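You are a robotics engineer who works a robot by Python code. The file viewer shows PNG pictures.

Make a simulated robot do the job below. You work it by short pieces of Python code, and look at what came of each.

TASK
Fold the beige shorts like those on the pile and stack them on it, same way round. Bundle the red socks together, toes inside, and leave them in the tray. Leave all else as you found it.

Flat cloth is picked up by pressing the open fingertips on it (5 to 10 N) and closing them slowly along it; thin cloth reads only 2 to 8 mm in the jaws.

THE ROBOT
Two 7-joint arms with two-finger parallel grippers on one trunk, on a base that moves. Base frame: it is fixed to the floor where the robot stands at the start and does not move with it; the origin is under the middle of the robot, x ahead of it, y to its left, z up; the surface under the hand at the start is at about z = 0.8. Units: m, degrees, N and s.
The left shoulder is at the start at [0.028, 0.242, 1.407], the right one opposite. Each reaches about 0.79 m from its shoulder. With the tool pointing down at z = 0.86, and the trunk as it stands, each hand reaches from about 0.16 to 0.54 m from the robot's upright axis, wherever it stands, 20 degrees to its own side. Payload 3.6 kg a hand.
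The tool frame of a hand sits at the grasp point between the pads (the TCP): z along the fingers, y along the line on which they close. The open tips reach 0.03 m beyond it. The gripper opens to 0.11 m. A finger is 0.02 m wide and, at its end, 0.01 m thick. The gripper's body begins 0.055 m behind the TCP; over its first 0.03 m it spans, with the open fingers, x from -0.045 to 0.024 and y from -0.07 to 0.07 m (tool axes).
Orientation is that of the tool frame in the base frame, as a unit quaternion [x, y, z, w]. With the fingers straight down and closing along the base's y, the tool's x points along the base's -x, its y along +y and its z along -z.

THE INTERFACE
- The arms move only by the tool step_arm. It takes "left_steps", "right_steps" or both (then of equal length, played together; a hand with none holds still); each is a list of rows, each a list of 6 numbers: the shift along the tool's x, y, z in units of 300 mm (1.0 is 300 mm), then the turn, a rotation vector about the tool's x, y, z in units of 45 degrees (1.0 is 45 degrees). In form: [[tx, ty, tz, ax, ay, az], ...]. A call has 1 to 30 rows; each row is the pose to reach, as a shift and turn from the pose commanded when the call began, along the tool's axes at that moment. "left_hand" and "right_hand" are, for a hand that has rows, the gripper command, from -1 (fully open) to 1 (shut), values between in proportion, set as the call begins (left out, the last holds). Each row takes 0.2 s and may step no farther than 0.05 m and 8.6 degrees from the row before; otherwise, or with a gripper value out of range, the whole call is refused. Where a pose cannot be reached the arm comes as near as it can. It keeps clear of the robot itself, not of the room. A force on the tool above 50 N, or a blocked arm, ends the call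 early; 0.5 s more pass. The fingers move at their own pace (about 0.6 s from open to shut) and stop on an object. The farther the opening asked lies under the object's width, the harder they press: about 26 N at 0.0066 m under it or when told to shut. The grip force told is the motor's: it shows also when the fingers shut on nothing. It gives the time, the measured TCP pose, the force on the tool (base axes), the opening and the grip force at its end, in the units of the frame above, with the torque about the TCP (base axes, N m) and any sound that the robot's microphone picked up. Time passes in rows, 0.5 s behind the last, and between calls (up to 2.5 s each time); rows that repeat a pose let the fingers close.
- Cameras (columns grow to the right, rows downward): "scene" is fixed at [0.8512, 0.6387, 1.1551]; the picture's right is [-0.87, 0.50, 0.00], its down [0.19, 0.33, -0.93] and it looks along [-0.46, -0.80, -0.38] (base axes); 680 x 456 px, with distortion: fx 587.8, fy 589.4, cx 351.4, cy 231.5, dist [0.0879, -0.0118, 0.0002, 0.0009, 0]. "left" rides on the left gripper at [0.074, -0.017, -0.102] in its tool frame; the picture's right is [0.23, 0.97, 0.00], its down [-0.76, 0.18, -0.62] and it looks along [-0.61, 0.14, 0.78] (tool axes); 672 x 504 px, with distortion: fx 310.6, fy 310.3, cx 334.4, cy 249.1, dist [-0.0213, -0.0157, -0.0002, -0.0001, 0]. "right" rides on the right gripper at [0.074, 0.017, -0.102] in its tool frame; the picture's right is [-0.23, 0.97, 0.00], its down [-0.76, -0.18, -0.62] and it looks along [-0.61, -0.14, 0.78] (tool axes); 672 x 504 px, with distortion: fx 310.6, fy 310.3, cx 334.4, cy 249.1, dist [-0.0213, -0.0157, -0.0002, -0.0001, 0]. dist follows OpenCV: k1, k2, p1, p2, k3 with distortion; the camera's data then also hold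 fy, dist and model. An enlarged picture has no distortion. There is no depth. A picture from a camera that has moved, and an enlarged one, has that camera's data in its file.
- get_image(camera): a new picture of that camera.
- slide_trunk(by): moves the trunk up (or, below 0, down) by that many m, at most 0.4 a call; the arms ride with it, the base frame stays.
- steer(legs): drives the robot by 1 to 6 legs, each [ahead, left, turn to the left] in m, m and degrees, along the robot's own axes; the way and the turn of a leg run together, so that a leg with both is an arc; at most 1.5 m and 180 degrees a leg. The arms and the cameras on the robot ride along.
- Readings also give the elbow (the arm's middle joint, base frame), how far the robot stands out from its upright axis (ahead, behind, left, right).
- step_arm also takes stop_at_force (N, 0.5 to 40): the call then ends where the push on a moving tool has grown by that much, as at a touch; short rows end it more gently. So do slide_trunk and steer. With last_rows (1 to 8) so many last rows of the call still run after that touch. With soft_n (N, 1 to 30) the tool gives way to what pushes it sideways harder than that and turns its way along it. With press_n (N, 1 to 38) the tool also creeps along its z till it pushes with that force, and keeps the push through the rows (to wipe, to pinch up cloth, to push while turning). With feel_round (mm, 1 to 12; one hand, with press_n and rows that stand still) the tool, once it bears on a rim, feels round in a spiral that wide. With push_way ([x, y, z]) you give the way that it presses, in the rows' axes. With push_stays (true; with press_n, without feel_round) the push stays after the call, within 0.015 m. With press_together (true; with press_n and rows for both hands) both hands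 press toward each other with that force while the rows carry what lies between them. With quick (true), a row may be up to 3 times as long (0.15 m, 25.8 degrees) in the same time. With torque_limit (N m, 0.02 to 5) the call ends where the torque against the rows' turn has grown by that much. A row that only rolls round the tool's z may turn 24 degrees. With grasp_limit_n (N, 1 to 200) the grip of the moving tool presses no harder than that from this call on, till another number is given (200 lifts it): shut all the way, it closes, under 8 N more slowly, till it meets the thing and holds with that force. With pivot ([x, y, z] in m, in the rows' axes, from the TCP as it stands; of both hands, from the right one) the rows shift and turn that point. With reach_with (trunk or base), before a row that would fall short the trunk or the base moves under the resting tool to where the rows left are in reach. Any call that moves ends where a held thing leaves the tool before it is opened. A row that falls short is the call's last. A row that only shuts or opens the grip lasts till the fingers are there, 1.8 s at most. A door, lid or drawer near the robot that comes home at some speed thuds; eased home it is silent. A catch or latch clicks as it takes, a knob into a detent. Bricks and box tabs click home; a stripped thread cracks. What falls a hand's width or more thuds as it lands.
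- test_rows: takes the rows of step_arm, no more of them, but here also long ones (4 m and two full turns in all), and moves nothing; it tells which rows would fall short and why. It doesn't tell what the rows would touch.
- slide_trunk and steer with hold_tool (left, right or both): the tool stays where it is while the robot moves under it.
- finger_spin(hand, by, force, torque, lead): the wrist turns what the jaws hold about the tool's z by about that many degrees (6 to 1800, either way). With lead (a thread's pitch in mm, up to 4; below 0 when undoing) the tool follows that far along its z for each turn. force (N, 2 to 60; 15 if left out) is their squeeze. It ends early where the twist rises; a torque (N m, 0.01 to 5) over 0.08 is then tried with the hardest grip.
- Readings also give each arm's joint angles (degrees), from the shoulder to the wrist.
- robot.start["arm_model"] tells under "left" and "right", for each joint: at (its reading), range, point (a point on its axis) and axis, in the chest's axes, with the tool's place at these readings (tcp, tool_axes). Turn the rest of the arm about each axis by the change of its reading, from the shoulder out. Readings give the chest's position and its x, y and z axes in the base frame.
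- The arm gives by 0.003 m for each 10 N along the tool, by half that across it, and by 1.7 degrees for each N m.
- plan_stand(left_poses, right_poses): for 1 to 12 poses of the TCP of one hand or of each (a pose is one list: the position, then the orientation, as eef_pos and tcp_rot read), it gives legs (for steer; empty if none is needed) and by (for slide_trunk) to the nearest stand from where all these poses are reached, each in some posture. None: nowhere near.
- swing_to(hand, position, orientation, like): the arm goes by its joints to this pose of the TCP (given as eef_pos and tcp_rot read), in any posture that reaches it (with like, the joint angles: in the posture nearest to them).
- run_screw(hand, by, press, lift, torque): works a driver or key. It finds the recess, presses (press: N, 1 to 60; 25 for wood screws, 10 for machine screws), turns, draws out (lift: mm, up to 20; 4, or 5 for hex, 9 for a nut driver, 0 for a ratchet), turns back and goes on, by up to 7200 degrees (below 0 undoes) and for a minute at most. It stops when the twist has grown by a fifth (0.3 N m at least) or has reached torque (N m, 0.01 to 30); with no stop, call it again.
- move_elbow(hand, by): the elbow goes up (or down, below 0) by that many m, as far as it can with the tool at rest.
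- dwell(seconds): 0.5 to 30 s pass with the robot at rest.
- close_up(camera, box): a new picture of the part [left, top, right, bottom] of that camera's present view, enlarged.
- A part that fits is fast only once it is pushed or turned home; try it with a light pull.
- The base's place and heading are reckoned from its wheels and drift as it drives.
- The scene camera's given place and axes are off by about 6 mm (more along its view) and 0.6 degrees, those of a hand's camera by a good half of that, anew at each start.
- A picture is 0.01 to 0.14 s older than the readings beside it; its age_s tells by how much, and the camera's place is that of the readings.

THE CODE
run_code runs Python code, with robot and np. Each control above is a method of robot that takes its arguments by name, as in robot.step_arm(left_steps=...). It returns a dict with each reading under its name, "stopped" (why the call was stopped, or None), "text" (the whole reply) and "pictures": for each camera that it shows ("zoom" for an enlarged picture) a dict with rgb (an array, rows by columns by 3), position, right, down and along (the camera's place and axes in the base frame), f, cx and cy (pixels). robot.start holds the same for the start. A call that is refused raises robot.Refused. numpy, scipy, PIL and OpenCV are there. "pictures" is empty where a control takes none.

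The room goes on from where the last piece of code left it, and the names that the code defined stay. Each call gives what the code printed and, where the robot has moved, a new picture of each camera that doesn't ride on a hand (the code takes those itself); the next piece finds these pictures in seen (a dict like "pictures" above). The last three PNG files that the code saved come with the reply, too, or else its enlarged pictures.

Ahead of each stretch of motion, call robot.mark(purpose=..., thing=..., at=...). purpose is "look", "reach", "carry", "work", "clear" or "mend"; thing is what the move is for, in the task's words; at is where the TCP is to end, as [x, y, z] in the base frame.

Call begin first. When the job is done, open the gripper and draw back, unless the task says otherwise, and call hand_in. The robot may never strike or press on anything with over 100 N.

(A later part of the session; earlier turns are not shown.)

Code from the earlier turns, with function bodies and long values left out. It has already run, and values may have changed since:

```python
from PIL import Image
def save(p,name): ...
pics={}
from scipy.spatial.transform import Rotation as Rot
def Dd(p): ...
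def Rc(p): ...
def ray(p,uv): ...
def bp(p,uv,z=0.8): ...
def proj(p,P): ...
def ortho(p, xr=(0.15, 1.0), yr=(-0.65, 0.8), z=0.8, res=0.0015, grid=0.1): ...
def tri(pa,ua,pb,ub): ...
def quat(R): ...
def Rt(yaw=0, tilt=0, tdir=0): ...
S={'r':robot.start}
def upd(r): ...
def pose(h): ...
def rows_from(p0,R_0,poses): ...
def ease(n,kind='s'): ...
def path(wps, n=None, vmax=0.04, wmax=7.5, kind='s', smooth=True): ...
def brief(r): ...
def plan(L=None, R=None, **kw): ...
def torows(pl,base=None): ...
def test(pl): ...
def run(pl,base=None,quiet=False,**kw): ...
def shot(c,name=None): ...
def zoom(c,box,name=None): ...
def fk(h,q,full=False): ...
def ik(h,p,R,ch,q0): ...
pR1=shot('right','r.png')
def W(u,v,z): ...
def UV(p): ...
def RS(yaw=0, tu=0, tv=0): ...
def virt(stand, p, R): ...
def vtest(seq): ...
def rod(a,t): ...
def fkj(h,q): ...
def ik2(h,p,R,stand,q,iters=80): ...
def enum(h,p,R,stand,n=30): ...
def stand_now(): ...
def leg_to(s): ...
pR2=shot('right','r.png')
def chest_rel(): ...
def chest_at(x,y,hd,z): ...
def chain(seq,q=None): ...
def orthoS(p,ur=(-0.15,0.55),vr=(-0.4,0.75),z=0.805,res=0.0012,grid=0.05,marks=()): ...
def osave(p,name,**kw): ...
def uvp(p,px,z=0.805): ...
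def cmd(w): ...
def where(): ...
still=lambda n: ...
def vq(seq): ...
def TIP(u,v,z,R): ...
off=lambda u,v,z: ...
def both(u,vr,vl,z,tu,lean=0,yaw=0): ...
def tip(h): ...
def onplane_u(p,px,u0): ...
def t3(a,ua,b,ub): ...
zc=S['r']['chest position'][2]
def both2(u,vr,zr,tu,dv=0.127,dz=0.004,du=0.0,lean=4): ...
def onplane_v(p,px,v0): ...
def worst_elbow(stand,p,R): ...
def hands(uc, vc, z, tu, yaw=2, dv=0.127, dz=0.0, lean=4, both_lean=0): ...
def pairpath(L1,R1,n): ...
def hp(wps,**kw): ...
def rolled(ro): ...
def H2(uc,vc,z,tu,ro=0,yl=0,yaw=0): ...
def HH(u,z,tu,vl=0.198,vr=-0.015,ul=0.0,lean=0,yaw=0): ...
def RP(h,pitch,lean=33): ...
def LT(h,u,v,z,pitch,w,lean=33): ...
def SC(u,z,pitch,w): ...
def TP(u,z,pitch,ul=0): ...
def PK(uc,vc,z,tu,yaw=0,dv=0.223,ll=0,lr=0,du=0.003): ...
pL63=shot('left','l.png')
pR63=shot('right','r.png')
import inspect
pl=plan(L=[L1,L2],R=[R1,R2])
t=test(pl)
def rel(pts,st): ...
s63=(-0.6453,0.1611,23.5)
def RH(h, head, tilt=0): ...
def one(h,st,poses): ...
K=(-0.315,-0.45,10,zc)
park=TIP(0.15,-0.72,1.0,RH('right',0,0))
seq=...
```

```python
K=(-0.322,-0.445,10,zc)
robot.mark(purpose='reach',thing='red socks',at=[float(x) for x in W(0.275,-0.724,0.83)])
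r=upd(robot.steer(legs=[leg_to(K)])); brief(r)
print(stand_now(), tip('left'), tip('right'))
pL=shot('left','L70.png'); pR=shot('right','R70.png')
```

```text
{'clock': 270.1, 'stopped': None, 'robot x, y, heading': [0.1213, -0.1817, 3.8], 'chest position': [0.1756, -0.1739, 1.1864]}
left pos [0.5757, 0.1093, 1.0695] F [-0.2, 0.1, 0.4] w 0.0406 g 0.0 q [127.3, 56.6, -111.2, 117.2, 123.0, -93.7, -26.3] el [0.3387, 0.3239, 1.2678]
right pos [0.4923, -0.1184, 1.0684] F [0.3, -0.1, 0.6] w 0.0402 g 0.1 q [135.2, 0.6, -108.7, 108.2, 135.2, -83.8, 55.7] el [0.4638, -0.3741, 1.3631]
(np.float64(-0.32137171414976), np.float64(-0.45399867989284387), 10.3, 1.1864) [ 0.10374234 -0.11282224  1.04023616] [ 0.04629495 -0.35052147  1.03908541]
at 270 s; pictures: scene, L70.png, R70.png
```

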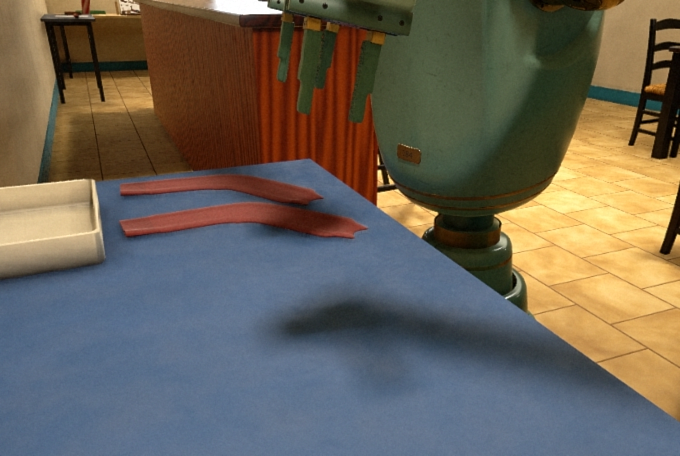

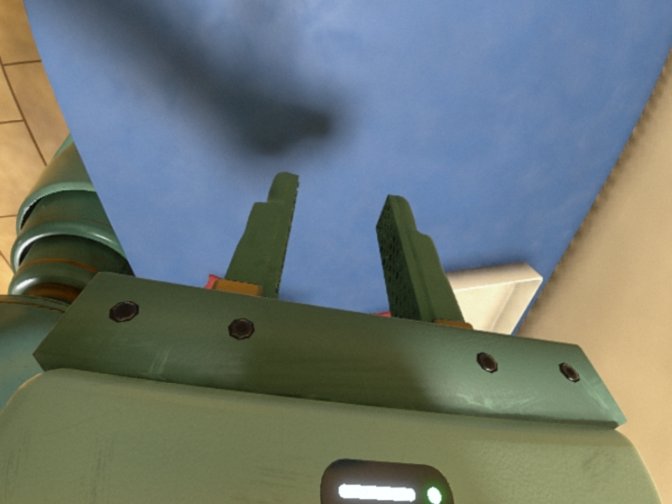

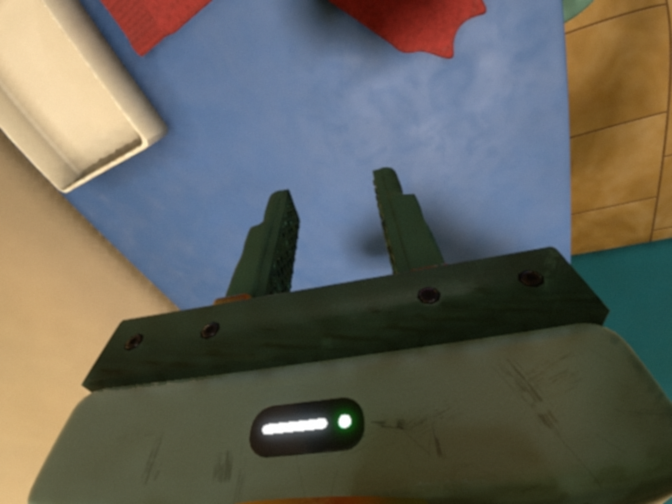

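```python
print(uvp(pR,[(452,58),(485,12),(141,54),(163,133)],0.805).tolist())
Lw=TIP(-0.012,-0.525,0.93,RH('left',-60,3)); Rw=TIP(0.262,-0.722,0.93,RH('right',-7,-3))
Lm=TIP(0.04,-0.30,1.0,RH('left',-35,6)); Rm=TIP(0.14,-0.58,1.0,RH('right',-10,5))
pl=plan(L=[Lm,Lw],R=[Rm,Rw]); t=test(pl); print(len(pl['left']))
if 'every row' in t['text']:
    r=run(pl,left_hand=cmd(0.055),right_hand=cmd(0.055))
    pL=shot('left','L71.png'); pR=shot('right','R71.png')
```

```text
Traceback (most recent call last):
  File "code122", line 2, in <module>
    print(uvp(pR,[(452,58),(485,12),(141,54),(163,133)],0.805).tolist())
          ~~~^^^^^^^^^^^^^^^^^^^^^^^^^^^^^^^^^^^^^^^^^^^^^^^^^
  File "code18", line 23, in uvp
    def uvp(p,px,z=0.805): return np.round(UV(bp(p,px,z)),4)
                                              ~~^^^^^^^^
  File "code2", line 16, in bp
    d=ray(p,uv); o=np.array(p['position'])
  File "code2", line 12, in ray
    n=cv2.undistortPoints(uv,K(p),Dd(p)).reshape(-1,2)
                             ~^^^
TypeError: 'tuple' object is not callable
at 270 s; pictures: none, as the robot has not moved
```

```python
def K(p):
    return np.array([[p['f'],0,p['cx']],[0,p.get('fy',p['f']),p['cy']],[0,0,1.]])
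print(uvp(pR,[(452,58),(485,12),(141,54),(163,133)],0.805).tolist())
Lw=TIP(-0.012,-0.525,0.93,RH('left',-60,3)); Rw=TIP(0.262,-0.722,0.93,RH('right',-7,-3))
Lm=TIP(0.04,-0.30,1.0,RH('left',-35,6)); Rm=TIP(0.14,-0.58,1.0,RH('right',-10,5))
pl=plan(L=[Lm,Lw],R=[Rm,Rw]); t=test(pl); print(len(pl['left']))
if 'every row' in t['text']:
    r=run(pl,left_hand=cmd(0.055),right_hand=cmd(0.055))
    pL=shot('left','L71.png'); pR=shot('right','R71.png')
```

```text
[[-0.0246, -0.3434], [-0.0597, -0.3682], [0.2889, -0.494], [0.3379, -0.4121]]
every row is in reach
15
{'clock': 273.6, 'stopped': None, 'robot x, y, heading': [0.1214, -0.1814, 3.8], 'chest position': [0.1757, -0.1743, 1.1864]}
left pos [0.4196, -0.2862, 0.96] F [0.0, 0.0, 0.3] w 0.0546 g 0.1 q [109.6, -12.5, -103.6, 102.9, 119.4, -83.3, -22.1] el [0.4791, -0.0081, 1.2349]
right pos [0.6717, -0.5153, 0.9591] F [0.3, 0.0, 0.3] w 0.0554 g 0.1 q [112.5, 53.6, -117.7, 84.4, 129.9, -91.8, -18.9] el [0.427, -0.637, 1.22]
left err mm [-0.4 -0.4  0. ] deg 0.4
right err mm [-0.4 -0.9 -0.9] deg 0.3
at 274 s; pictures: scene, L71.png, R71.png
```

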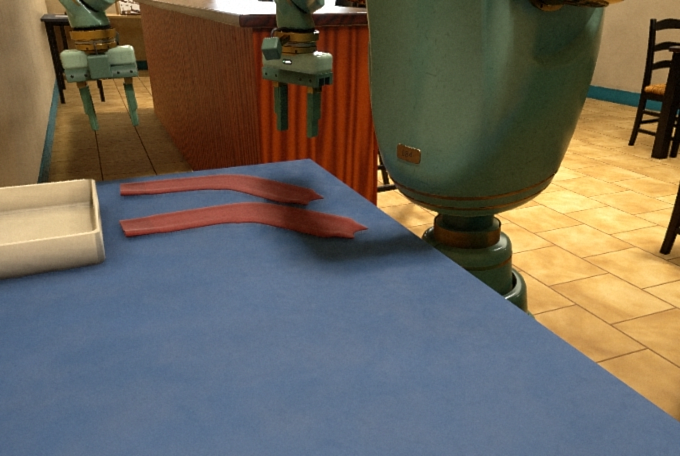

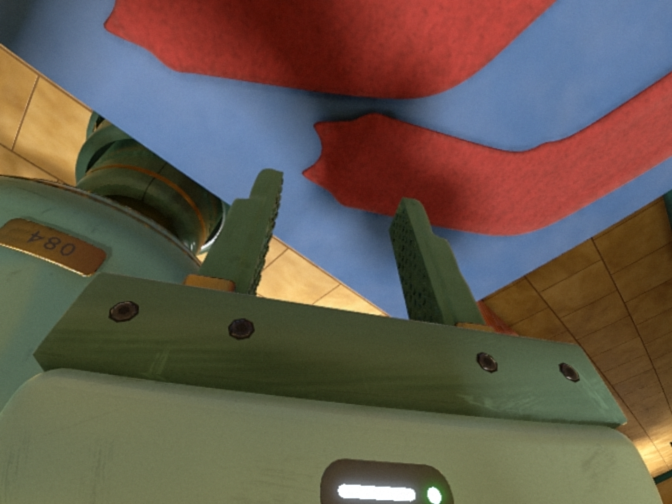

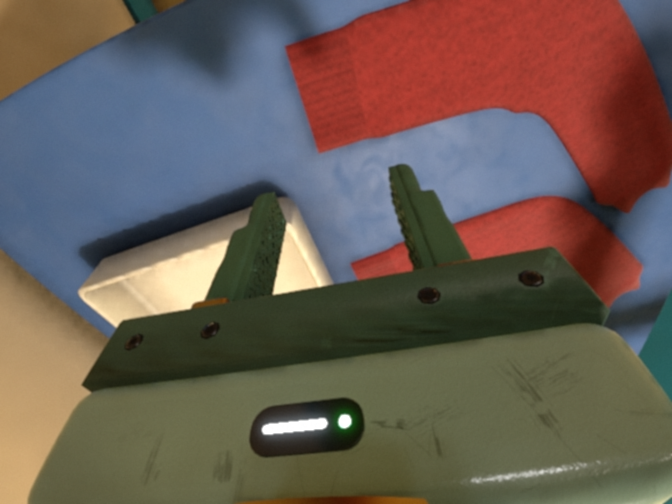

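```python
kw=dict(ur=(-0.15,0.45),vr=(-0.87,-0.27),z=0.805,res=0.001)
Image.fromarray(np.hstack([orthoS(pL,**kw),orthoS(pR,**kw)])).save('o.png')
print('L: s2 horns',uvp(pL,[(314,124),(303,173)],0.804).tolist(),'s1 horn',uvp(pL,[(104,27)],0.804).tolist())
print('R: cuff2',uvp(pR,[(286,46),(319,152)],0.806).tolist(),'cuff1',uvp(pR,[(351,263)],0.806).tolist(),'s2 horn',uvp(pR,[(628,212)],0.804).tolist(),'s1 horn',uvp(pR,[(642,267)],0.804).tolist())
zS=zoom('scene',(100,130,390,280))
```

```text
L: s2 horns [[-0.0212, -0.5188], [-0.0597, -0.5395]] s1 horn [[-0.0668, -0.3705]]
R: cuff2 [[0.2675, -0.7835], [0.2744, -0.7047]] cuff1 [[0.2881, -0.5772]] s2 horn [[-0.0081, -0.5272]] s1 horn [[-0.0473, -0.4259]]
at 274 s; pictures: o.png
```

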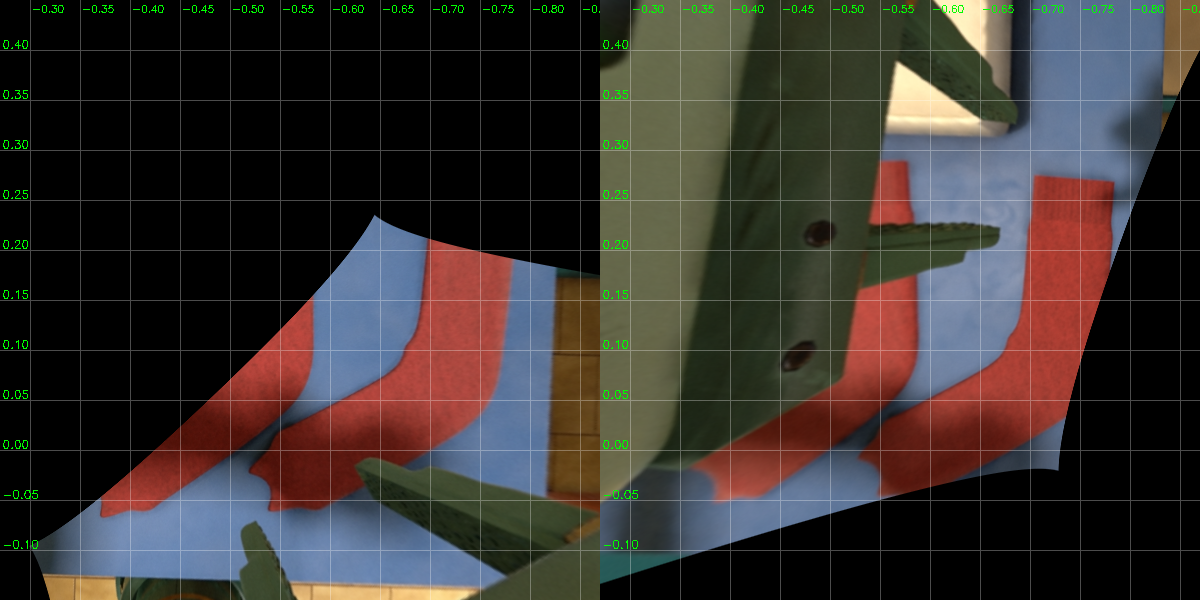

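```python
def dv2(a): return np.array([np.cos(np.radians(a)),np.sin(np.radians(a))])
toe2=np.array([-0.040,-0.529]); cuff2=np.array([0.271,-0.744]); toe1=np.array([-0.049,-0.358]); cuff1=np.array([0.288,-0.536])
gL=toe2+0.045*dv2(-61); gR=cuff2-0.012*dv2(-5)
RL=RH('left',-61,0); RR=RH('right',-5,-5)
robot.mark(purpose='reach',thing='red sock (right one)',at=[float(x) for x in TIP(*gR,0.804,RR)[0]])
pl=plan(L=[TIP(*gL,0.85,RL),TIP(*gL,0.816,RL)],R=[TIP(*gR,0.85,RR),TIP(*gR,0.814,RR)]); t=test(pl); print(len(pl['left']))
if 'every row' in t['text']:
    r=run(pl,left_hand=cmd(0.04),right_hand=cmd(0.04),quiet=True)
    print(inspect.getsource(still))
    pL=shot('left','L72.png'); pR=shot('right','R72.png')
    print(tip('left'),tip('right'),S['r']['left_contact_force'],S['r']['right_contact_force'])
```

```text
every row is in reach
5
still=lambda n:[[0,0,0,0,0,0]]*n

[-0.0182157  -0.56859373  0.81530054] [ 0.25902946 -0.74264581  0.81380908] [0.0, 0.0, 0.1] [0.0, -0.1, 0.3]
at 275 s; pictures: scene, L72.png, R72.png
```

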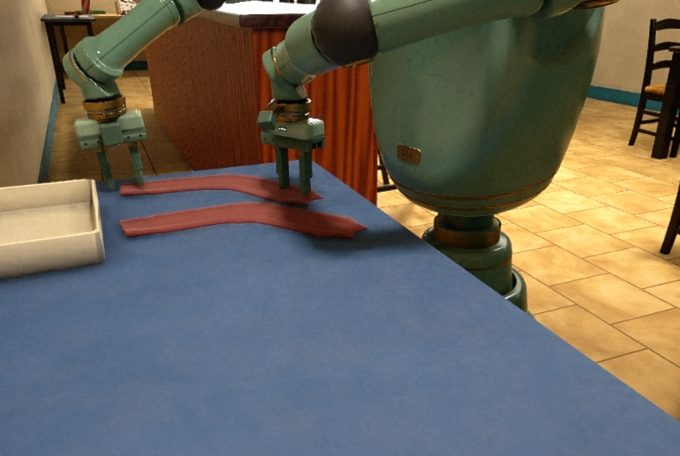

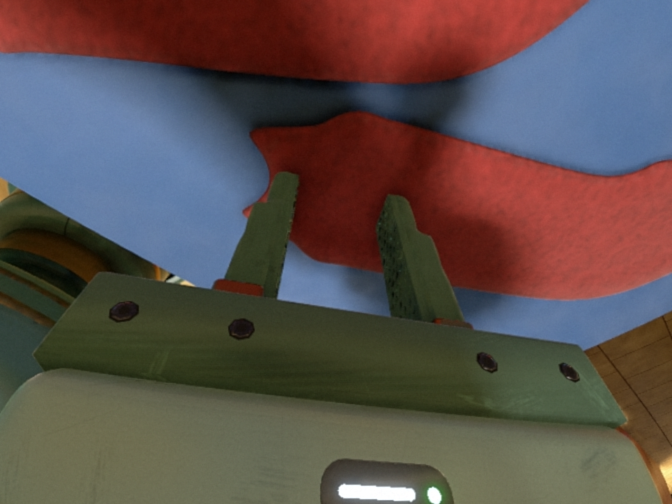

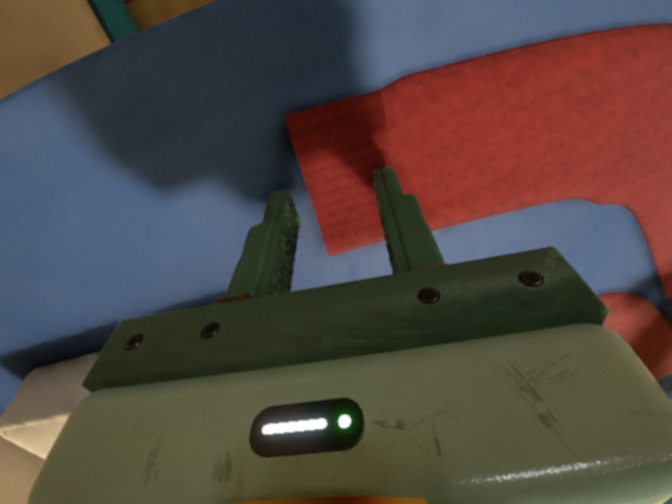

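```python
def shiftrows(h,duv,prof,dz=0):
    R=pose(h)[1]; d=W(duv[0],duv[1],dz)-W(0,0,0)
    return [list(map(float,np.r_[R.T@d*s/0.3,0,0,0])) for s in prof]
r=upd(robot.step_arm(left_steps=still(6),right_steps=still(6),press_n=5)); brief(r)
print(tip('left'),tip('right'))
FL=r['left_contact_force'][2]; FR=r['right_contact_force'][2]
if FL>3 and FR>3:
    prof=[0.12,0.25,0.38,0.5,0.63,0.76,0.89,1,1,1]
    r=upd(robot.step_arm(left_steps=shiftrows('left',0.015*dv2(-61),prof),right_steps=shiftrows('right',-0.016*dv2(-5),prof),left_hand=1,right_hand=1,press_n=5,grasp_limit_n=7)); brief(r)
    print(tip('left'),tip('right'))
pL=shot('left','L73.png'); pR=shot('right','R73.png')
```

```text
{'clock': 276.6, 'stopped': None, 'robot x, y, heading': [0.1213, -0.1814, 3.7], 'chest position': [0.1748, -0.174, 1.1866]}
left pos [0.409, -0.3296, 0.8365] F [-0.2, -0.4, 0.1] w 0.0406 g 0.1 q [84.1, -21.3, -108.9, 84.3, 103.8, -89.5, -25.5] el [0.4569, -0.0538, 1.1049]
right pos [0.6673, -0.5346, 0.8361] F [-1.8, -0.4, 5.6] w 0.0398 g 0.1 q [95.2, 50.6, -116.1, 74.3, 121.2, -77.5, -32.0] el [0.44, -0.625, 1.1588]
[-0.01872397 -0.56855106  0.80650054] [ 0.25860583 -0.74260182  0.80620201]
at 277 s; pictures: scene, L73.png, R73.png
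```

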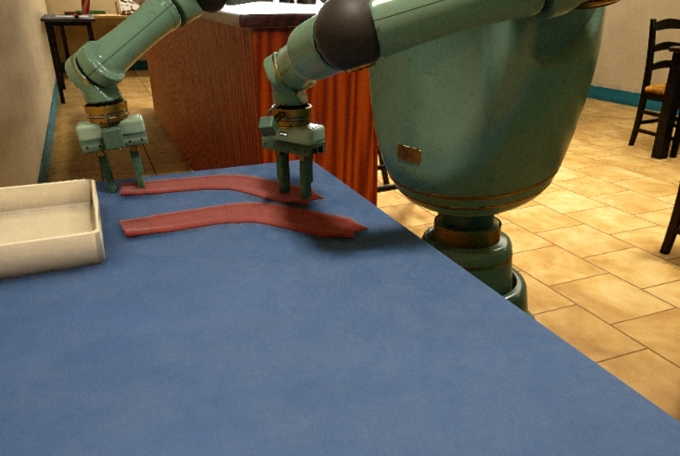

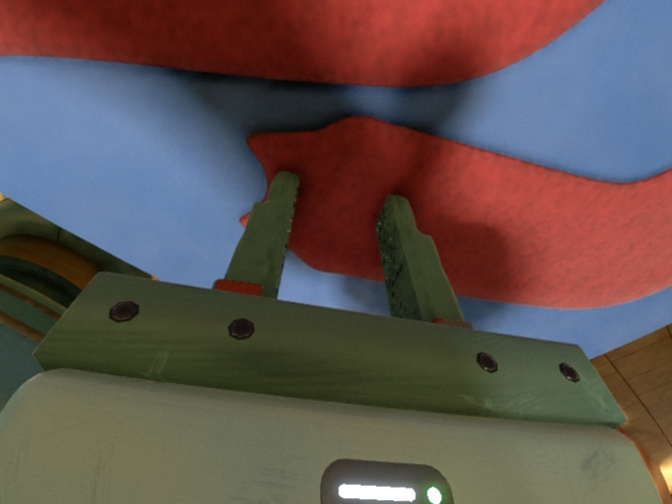

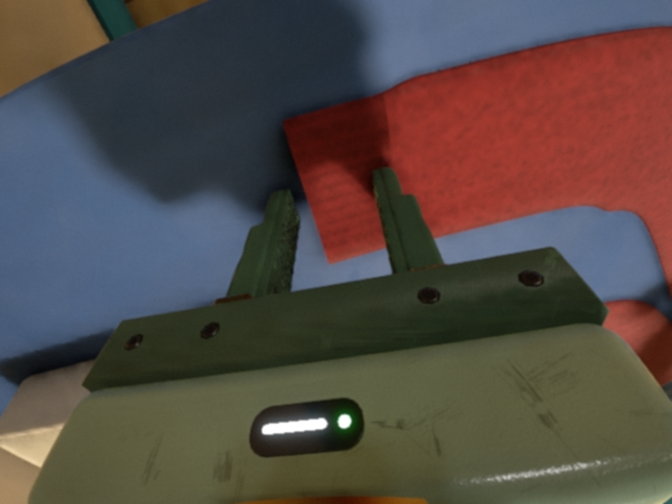

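```python
r=upd(robot.step_arm(left_steps=still(5),press_n=5)); brief(r)
print(tip('left'),tip('right'))
FL=r['left_contact_force'][2]; FR=r['right_contact_force'][2]
if FL>3 and FR>2:
    prof=[0.12,0.25,0.38,0.5,0.63,0.76,0.89,1,1,1]
    r=upd(robot.step_arm(left_steps=shiftrows('left',0.015*dv2(-61),prof),right_steps=shiftrows('right',-0.016*dv2(-5),prof),left_hand=1,right_hand=1,press_n=5,grasp_limit_n=7)); brief(r)
    print(tip('left'),tip('right'))
pL=shot('left','L73.png'); pR=shot('right','R73.png')
```

```text
{'clock': 277.9, 'stopped': None, 'robot x, y, heading': [0.1214, -0.1814, 3.8], 'chest position': [0.1745, -0.1738, 1.1866]}
left pos [0.4088, -0.3294, 0.833] F [-0.7, 0.8, 4.2] w 0.0406 g 0.0 q [83.6, -21.4, -109.2, 83.9, 103.3, -89.2, -25.7] el [0.456, -0.0538, 1.103]
right pos [0.6673, -0.5346, 0.8361] F [-1.6, -0.7, 5.6] w 0.0398 g 0.1 q [95.2, 50.6, -116.1, 74.3, 121.2, -77.5, -32.0] el [0.44, -0.625, 1.1588]
[-0.01894532 -0.56837498  0.80300054] [ 0.25869033 -0.74260059  0.80619518]
{'clock': 280.4, 'stopped': None, 'robot x, y, heading': [0.1213, -0.1814, 3.8], 'chest position': [0.1745, -0.1742, 1.1866]}
left pos [0.4145, -0.3439, 0.833] F [0.4, -0.5, 3.9] w 0.0047 g 15.6 q [82.9, -23.8, -108.7, 79.2, 104.0, -89.8, -27.7] el [0.4501, -0.066, 1.101]
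right pos [0.6516, -0.5311, 0.835] F [-1.1, -0.1, 4.8] w 0.0074 g 2.3 q [95.8, 52.8, -116.8, 79.4, 119.0, -76.8, -28.9] el [0.4321, -0.6341, 1.161]
[-0.01152597 -0.58210008  0.80300078] [ 0.24256949 -0.74094111  0.80510515]
at 280 s; pictures: scene, L73.png, R73.png
```

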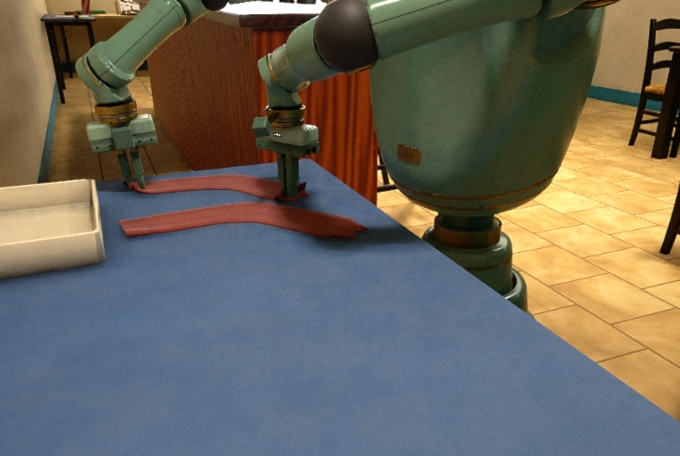

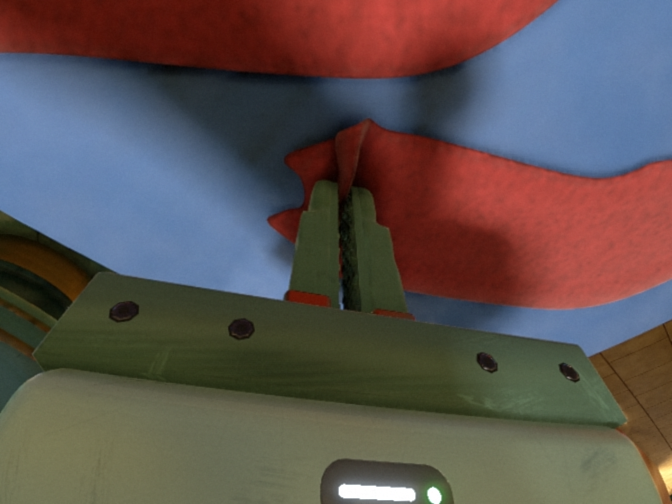

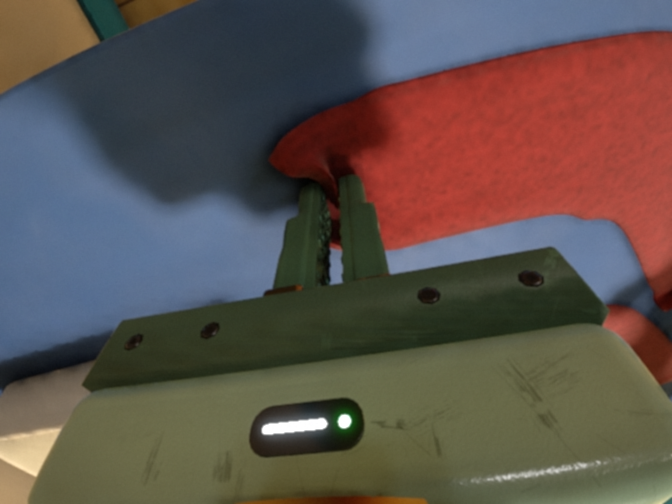

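```python
aL=tip('left')[:2]; aR=tip('right')[:2]
bL=toe1+0.060*dv2(-54); bR=cuff1-0.029*dv2(2)
def mixp(s,z):
    return TIP(*(aL+(bL-aL)*s),z,RH('left',-61+7*s,0)),TIP(*(aR+(bR-aR)*s),z+0.002,RH('right',-5+7*s,-5+8*s))
wp=[mixp(0.03,0.83),mixp(0.18,0.865),mixp(0.45,0.88),mixp(0.75,0.86),mixp(0.92,0.832),mixp(1,0.82)]
pl=plan(L=[w[0] for w in wp],R=[w[1] for w in wp],n=18)
pl={h:[pose(h)]*2+pl[h] for h in pl}
t=test(pl)
if 'every row' in t['text']:
    robot.mark(purpose='carry',thing='red sock (right one)',at=[float(x) for x in wp[-1][1][0]])
    r=run(pl,left_hand=1,right_hand=1,grasp_limit_n=20)
    print(tip('left'),tip('right'))
    pL=shot('left','L74.png'); pR=shot('right','R74.png'); zS=zoom('scene',(100,110,390,290),'zS.png')
```

```text
every row is in reach
{'clock': 285.1, 'stopped': None, 'robot x, y, heading': [0.1214, -0.1814, 3.8], 'chest position': [0.1753, -0.1743, 1.1866]}
left pos [0.433, -0.1694, 0.8487] F [-0.2, -0.5, 0.3] w 0.0039 g 25.8 q [88.5, 8.1, -109.3, 113.9, 98.9, -90.0, -17.8] el [0.484, 0.1041, 1.1199]
right pos [0.6867, -0.3302, 0.8504] F [-0.3, -0.1, 0.4] w 0.0027 g 26.2 q [96.6, 29.1, -114.4, 80.5, 110.8, -74.6, -8.8] el [0.502, -0.5252, 1.1619]
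left err mm [ 0.7 -0.  -1.3] deg 0.4
right err mm [-0.3 -0.4 -1.6] deg 0.2
[-0.01325726 -0.4065017   0.8187006 ] [ 0.25868875 -0.5374718   0.82043681]
at 285 s; pictures: scene, L74.png, R74.png, zS.png
```

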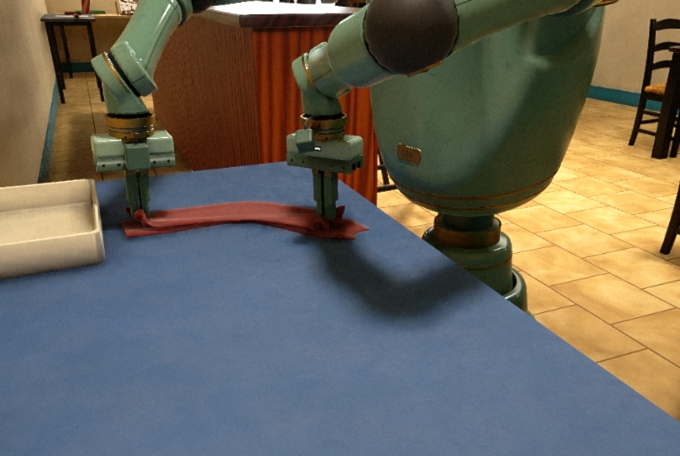

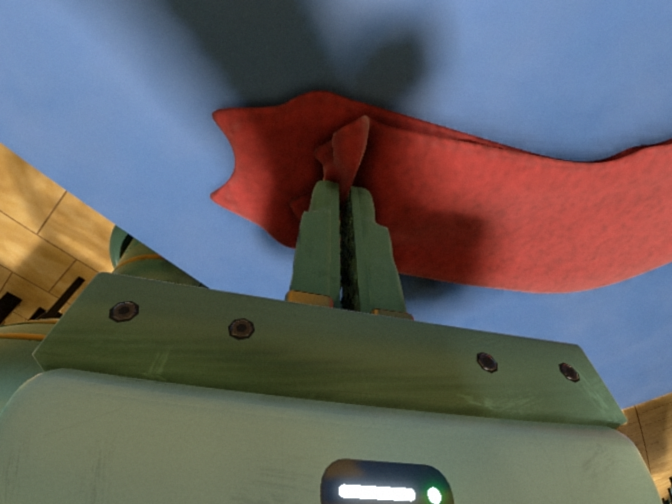

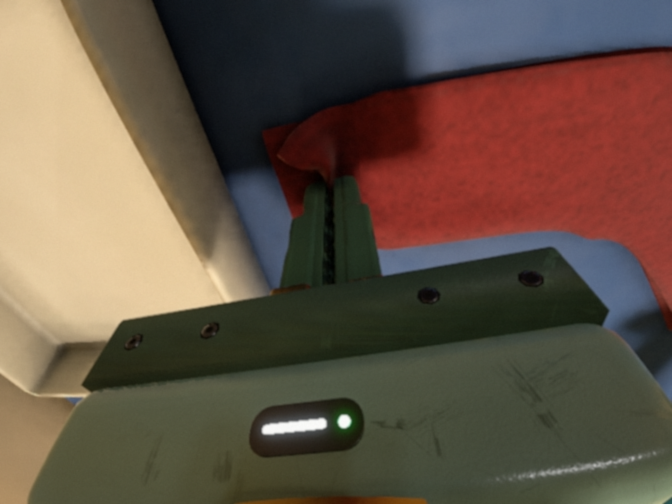

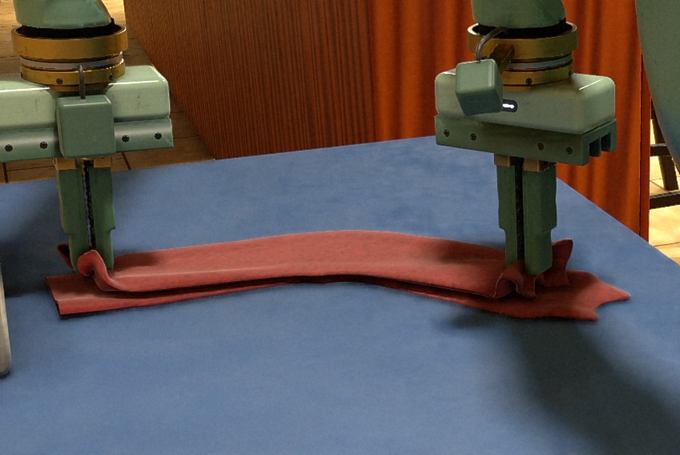

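```python
RL=RH('left',-54,0); RR=RH('right',2,3)
robot.mark(purpose='clear',thing='red sock (right one)',at=[float(x) for x in TIP(0.22,-0.69,0.97,RR)[0]])
l1=TIP(*(bL-0.017*dv2(-54)),0.8095,RL); r1=TIP(*(bR+0.012*dv2(2)),0.814,RR)
pl=plan(L=[l1],R=[r1],n=3)
gF=toe1+0.016*dv2(-54)
l2=TIP(*(bL-0.026*dv2(-54)),0.8115,RL); l3=TIP(*gF,0.824,RH('left',-54,5))
r2=TIP(*(bR+0.012*dv2(2)),0.86,RR); r3=TIP(0.25,-0.58,0.93,RR); r4=TIP(0.21,-0.69,0.97,RH('right',0,0))
pb={'left':path([l1,l2,l3],n=5),'right':path([r1,r2,r3,r4],n=10)}
pb['left']+= [pb['left'][-1]]*5
pl={h:pl[h]+pb[h] for h in pl}
t=test(pl)
if 'every row' in t['text']:
    r=run(pl,left_hand=cmd(0.044),right_hand=cmd(0.03))
    print(tip('left'),tip('right'))
    pL=shot('left','L75.png'); pR=shot('right','R75.png'); zS=zoom('scene',(100,110,390,290),'zS.png')
```

```text
every row is in reach
{'clock': 288.7, 'stopped': None, 'robot x, y, heading': [0.1214, -0.1814, 3.8], 'chest position': [0.1752, -0.1742, 1.1869]}
left pos [0.4091, -0.1291, 0.8534] F [-0.2, -0.2, -0.1] w 0.0441 g 0.0 q [88.0, 17.6, -111.3, 127.2, 88.8, -88.2, -13.1] el [0.4731, 0.1551, 1.1181]
right pos [0.6224, -0.4761, 1.0001] F [0.0, -0.1, 0.2] w 0.0296 g 0.0 q [120.2, 58.8, -117.3, 103.9, 127.1, -94.7, -9.8] el [0.4, -0.656, 1.24]
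left err mm [-0.3 -0.3 -0.5] deg 0.2
right err mm [-0.1  0.2  0.1] deg 0.3
[-0.03992697 -0.37123137  0.82350692] [ 0.20996365 -0.68981523  0.9701003 ]
at 289 s; pictures: scene, L75.png, R75.png, zS.png
```

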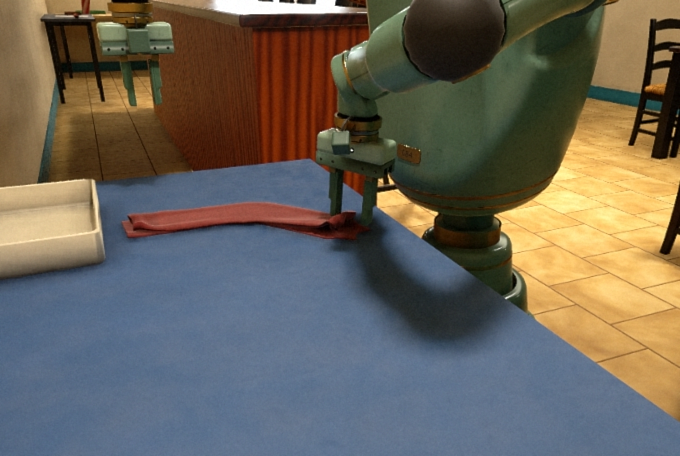

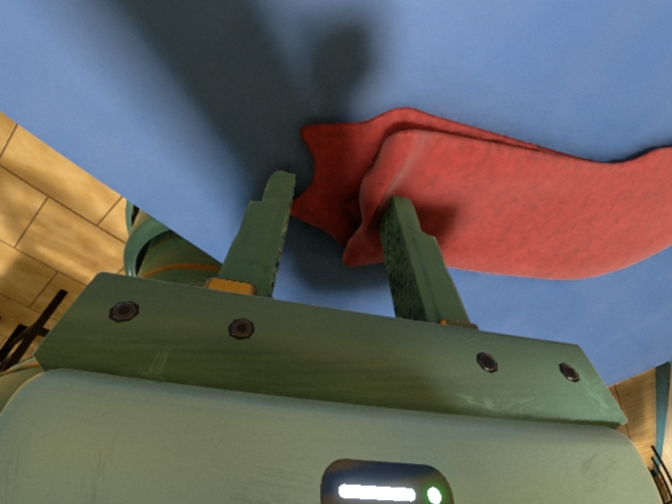

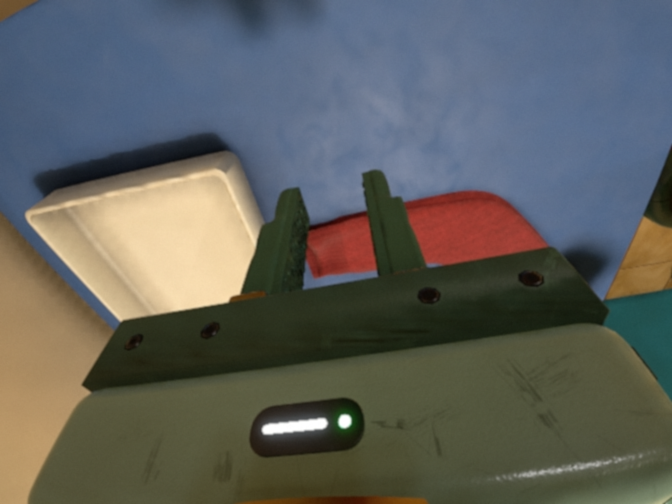

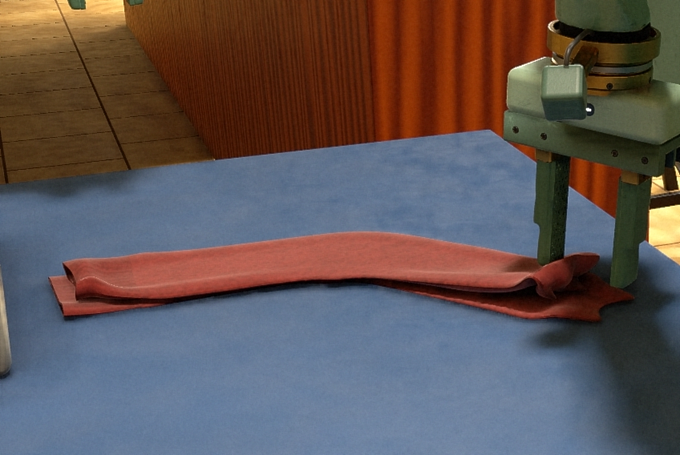

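```python
zS2=zoom('scene',(290,180,390,250),'zS2.png'); zL=zoom('left',(250,80,490,290),'zL.png')
kw=dict(ur=(-0.12,0.2),vr=(-0.62,-0.3),z=0.81,res=0.0006)
Image.fromarray(np.hstack([orthoS(pL,**kw),orthoS(zS,**kw)])).save('o.png')
def sl(pt,o=toe1,a=-54):
    d=np.array(pt)[...,:2]-o; return np.round(np.c_[d@dv2(a),d@dv2(a+90)],3).tolist()
print(sl(uvp(pL,[(300,128),(292,212),(314,170)],0.803)))
print(sl(uvp(pL,[(385,135),(362,185),(343,260),(420,130)],0.818)))
```

```text
[[-0.005, 0.024], [-0.002, -0.023], [0.006, 0.004]]
[[0.031, 0.033], [0.028, 0.008], [0.031, -0.042], [0.046, 0.039]]
at 289 s; pictures: zS2.png, zL.png, o.png
```

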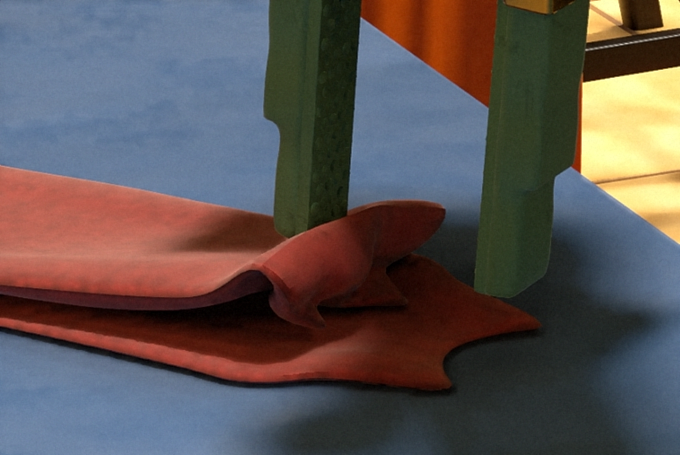

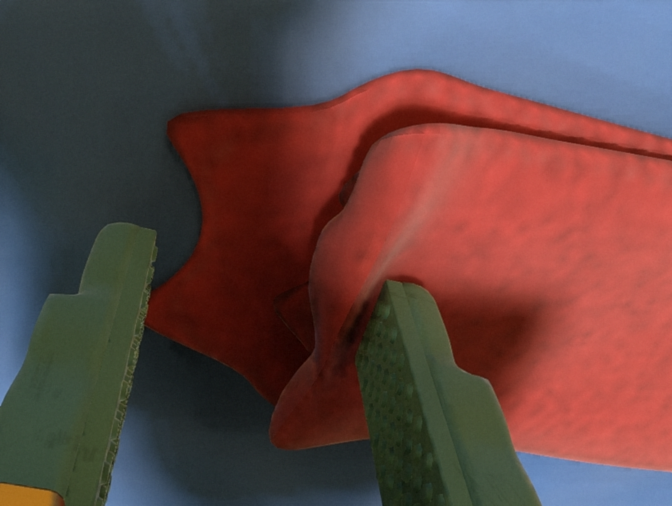

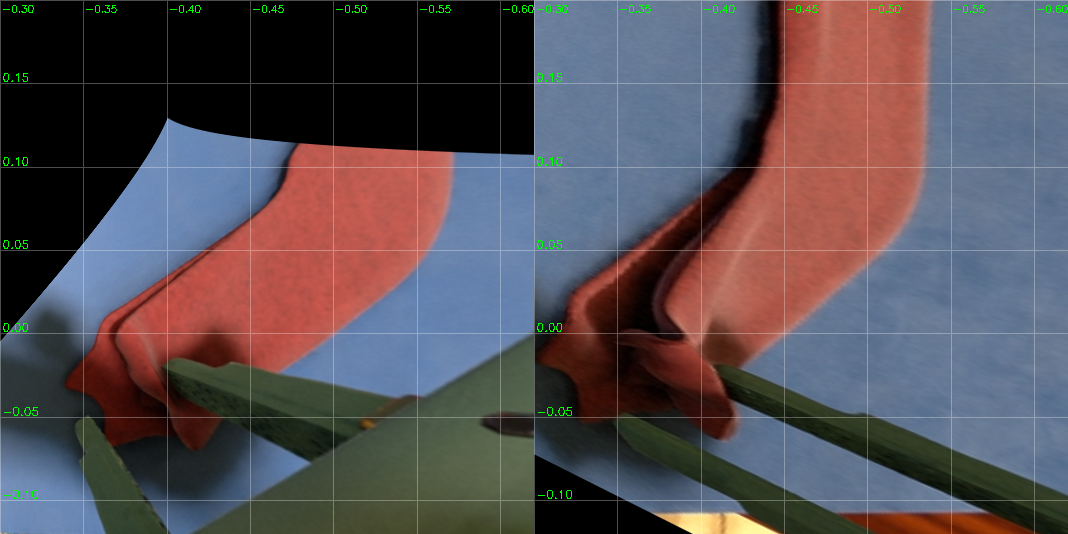

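```python
def FS(s,z,tilt,l=0,h='left',o=None,a=-54):
    o=toe1 if o is None else o
    return TIP(*(o+s*dv2(a)+l*dv2(a+90)),z,RH(h,a,tilt))
chk=plan(L=[FS(0.05,0.803,4),FS(0.085,0.85,-15),FS(0.125,0.845,-28),FS(0.125,0.815,-28)])
t=test(chk)
robot.mark(purpose='reach',thing='toes of the red socks',at=[float(x) for x in FS(0.026,0.803,4)[0]])
pl=plan(L=[FS(0.024,0.826,4),FS(0.026,0.816,4),FS(0.026,0.806,4)],n=5)
r=run(pl,left_hand=cmd(0.06),quiet=True)
r=upd(robot.step_arm(left_steps=still(5),press_n=5)); brief(r); print(tip('left'))
pL=shot('left','L76.png'); zS2=zoom('scene',(260,170,390,257),'zS2.png')
```

```text
every row is in reach
{'clock': 291.2, 'stopped': None, 'robot x, y, heading': [0.1214, -0.1814, 3.8], 'chest position': [0.1752, -0.1743, 1.1869]}
left pos [0.415, -0.1382, 0.8335] F [0.9, -0.9, 6.2] w 0.0597 g 0.0 q [85.6, 15.4, -112.2, 122.5, 87.3, -87.3, -15.0] el [0.4731, 0.1431, 1.1051]
right pos [0.6223, -0.4761, 0.9999] F [0.0, -0.2, 0.3] w 0.0296 g 0.2 q [120.2, 58.8, -117.3, 103.9, 127.1, -94.7, -9.8] el [0.4, -0.656, 1.24]
[-0.03318607 -0.37921461  0.80357544]
at 291 s; pictures: scene, L76.png, zS2.png
```

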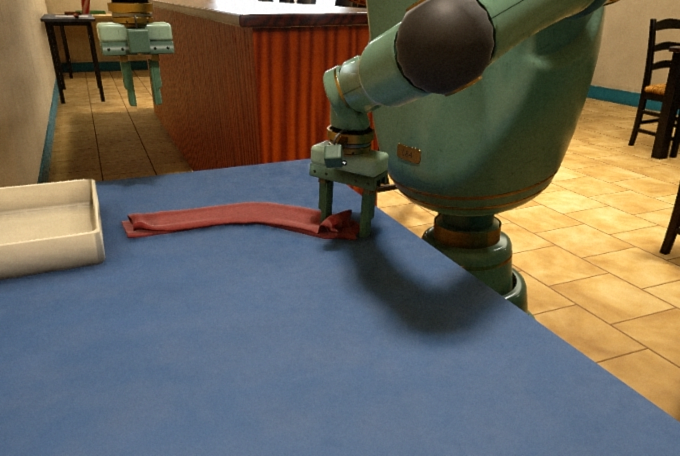

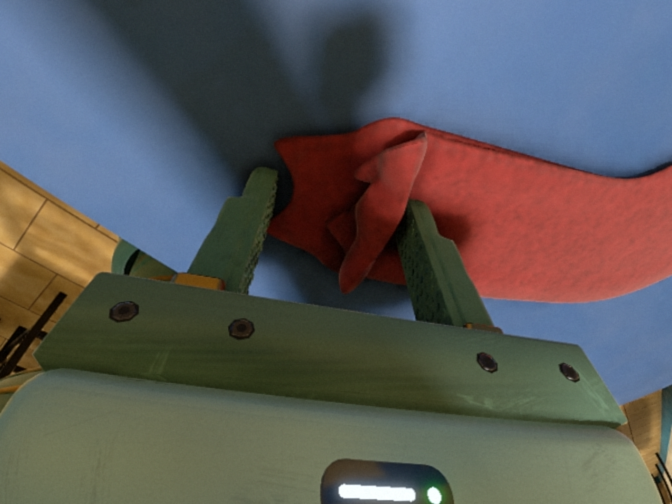

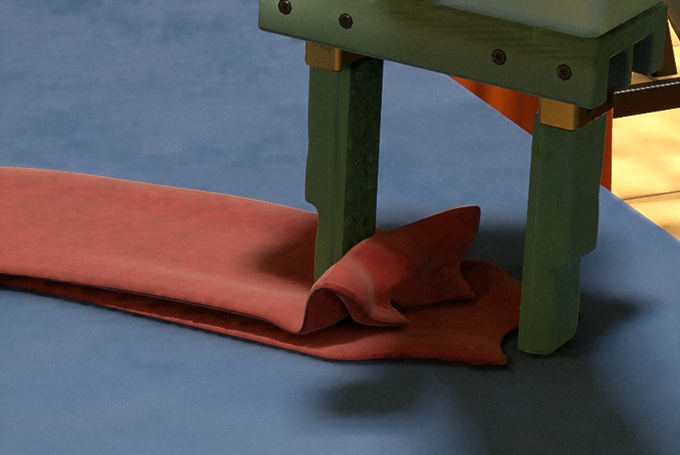

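```python
print(S['r']['left_wrist_torque'], np.array(S['r']['left_wrist_torque'])@ (W(*dv2(36),0)-W(0,0,0)))
def sweeprows(h,head,dist,t0,tilts,prof,dz=0):
    # tips move along head by dist*prof while the tilt goes to tilts; rows relative to the commanded pose
    R0=RH(h,head,t0); d=W(*(dist*dv2(head)),dz)-W(0,0,0); rows=[]
    for s,tt in zip(prof,tilts):
        R1=RH(h,head,tt); dp=d*s-0.03*(R1[:,2]-R0[:,2])
        rows.append(list(map(float,np.r_[R0.T@dp/0.3,np.degrees(Rot.from_matrix(R0.T@R1).as_rotvec())/45])))
    return rows
n=12; prof=list(np.linspace(0,1,n+1)[1:])+[1]
w=0.06-0.048*np.array(prof); tl=np.degrees(np.arcsin(0.0062/(w+0.010)))
print(np.round(tl,1))
robot.mark(purpose='work',thing='toes of the red socks',at=[float(x) for x in FS(0.125,0.815,-28)[0]])
r=upd(robot.step_arm(left_steps=sweeprows('left',-54,0.023,4,tl,prof),left_hand=1,press_n=5,grasp_limit_n=7)); brief(r); print(tip('left'),sl(tip('left')[None,:2]))
pL=shot('left','L77.png'); zS2=zoom('scene',(260,170,390,257),'zS2.png')
```

```text
[0.12, 0.02, -0.02] 0.1142911547148573
[ 5.4  5.7  6.1  6.6  7.1  7.7  8.5  9.4 10.5 11.9 13.8 16.4 16.4]
{'clock': 294.5, 'stopped': None, 'robot x, y, heading': [0.1214, -0.1815, 3.7], 'chest position': [0.1756, -0.1747, 1.1865]}
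left pos [0.4228, -0.1525, 0.8359] F [-0.5, -0.4, 1.5] w 0.0222 g 0.1 q [81.0, 20.5, -110.3, 126.5, 71.0, -81.6, -15.7] el [0.4589, 0.1699, 1.0839]
right pos [0.6224, -0.4763, 1.0] F [0.1, -0.3, 0.3] w 0.0296 g 0.0 q [120.3, 58.9, -117.3, 103.9, 127.1, -94.8, -9.8] el [0.4, -0.656, 1.24]
[-0.02009933 -0.39776576  0.80714084] [[0.049, 0.0]]
at 295 s; pictures: scene, L77.png, zS2.png
```

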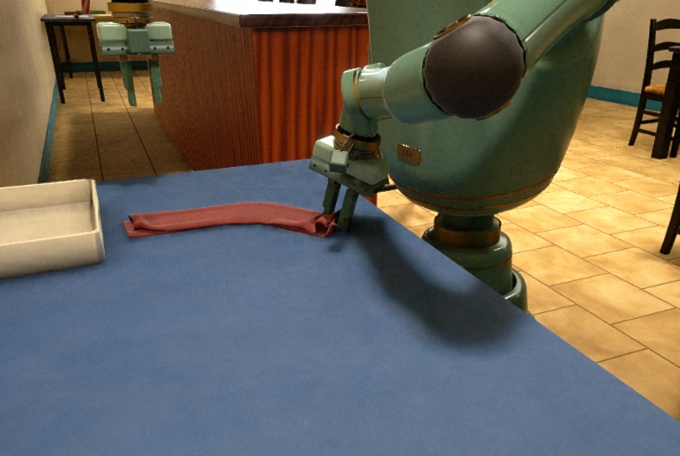

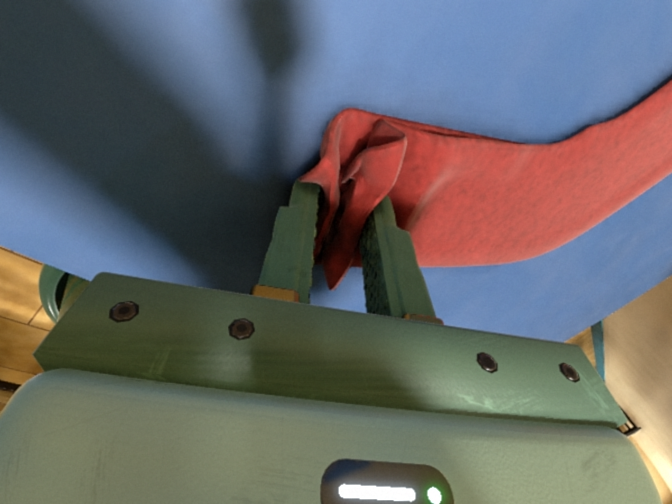

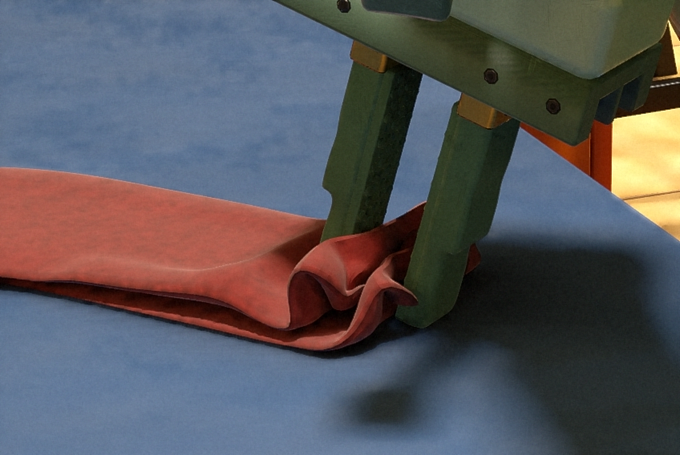

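```python
pl=plan(L=[FS(0.055,0.83,8),FS(0.085,0.853,-10),FS(0.12,0.845,-26)],n=10)
pl={'left':[pose('left')]*3+pl['left']}
t=test(pl)
if 'every row' in t['text']:
    r=run(pl,left_hand=1,grasp_limit_n=20); print(tip('left'),sl(tip('left')[None,:2]))
    pL=shot('left','L78.png'); zS2=zoom('scene',(230,160,390,267),'zS2.png')
```

```text
every row is in reach
{'clock': 299.9, 'stopped': None, 'robot x, y, heading': [0.1214, -0.1814, 3.8], 'chest position': [0.1755, -0.1746, 1.1868]}
left pos [0.4691, -0.233, 0.8716] F [-0.4, 0.4, -0.2] w 0.0066 g 21.8 q [92.7, -18.1, -111.8, 72.7, 139.5, -112.9, -26.8] el [0.472, -0.036, 1.145]
right pos [0.6226, -0.4761, 1.0] F [0.0, -0.1, 0.4] w 0.0296 g 0.0 q [120.2, 58.8, -117.3, 103.9, 127.1, -94.7, -9.8] el [0.4, -0.656, 1.24]
left err mm [ 0.7  0.  -0.4] deg 0.3
[ 0.02221263 -0.4550284   0.84462471] [[0.12, 0.001]]
at 300 s; pictures: scene, L78.png, zS2.png
```

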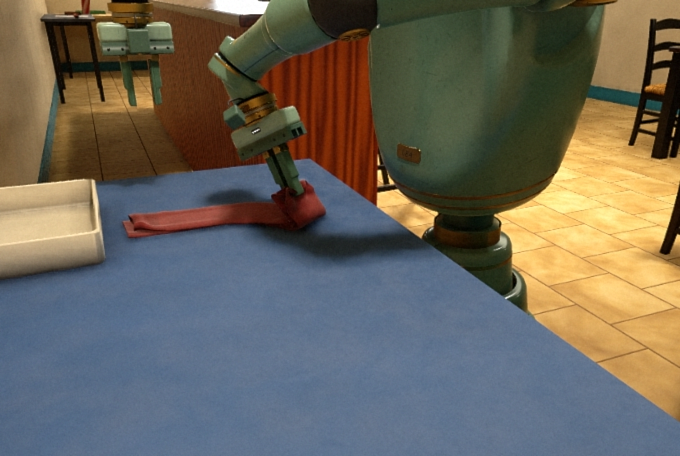

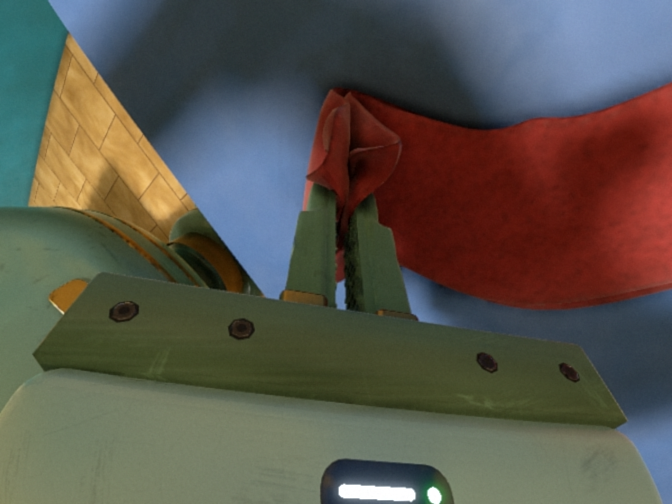

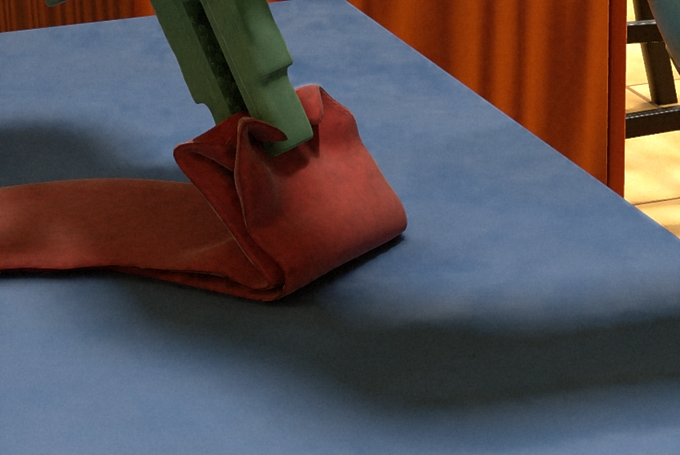

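```python
print(sl(uvp(pL,[(333,90),(470,128),(535,118),(410,272),(530,308)],0.805)))
print(uvp(pL,[(333,90),(470,128),(535,118),(410,272),(530,308),(670,84),(670,294)],0.805))
print(uvp(zS2,[(275,298),(406,232)],0.804), uvp(zS,[(600,322),(633,298)],0.803))
Image.fromarray(orthoS(pL,ur=(-0.08,0.32),vr=(-0.68,-0.32),z=0.806,res=0.0007)).save('o.png')
```

```text
[[0.09, 0.038], [0.162, 0.044], [0.185, 0.057], [0.169, -0.047], [0.237, -0.032]]
[[ 0.0348 -0.408 ]
 [ 0.0818 -0.4632]
 [ 0.1059 -0.4741]
 [ 0.0123 -0.5218]
 [ 0.0644 -0.569 ]
 [ 0.1507 -0.4876]
 [ 0.1247 -0.5807]]
[[ 0.052  -0.3876]
 [-0.0179 -0.4339]] [[-0.0224 -0.3142]
 [-0.0593 -0.3432]]
at 300 s; pictures: o.png
```

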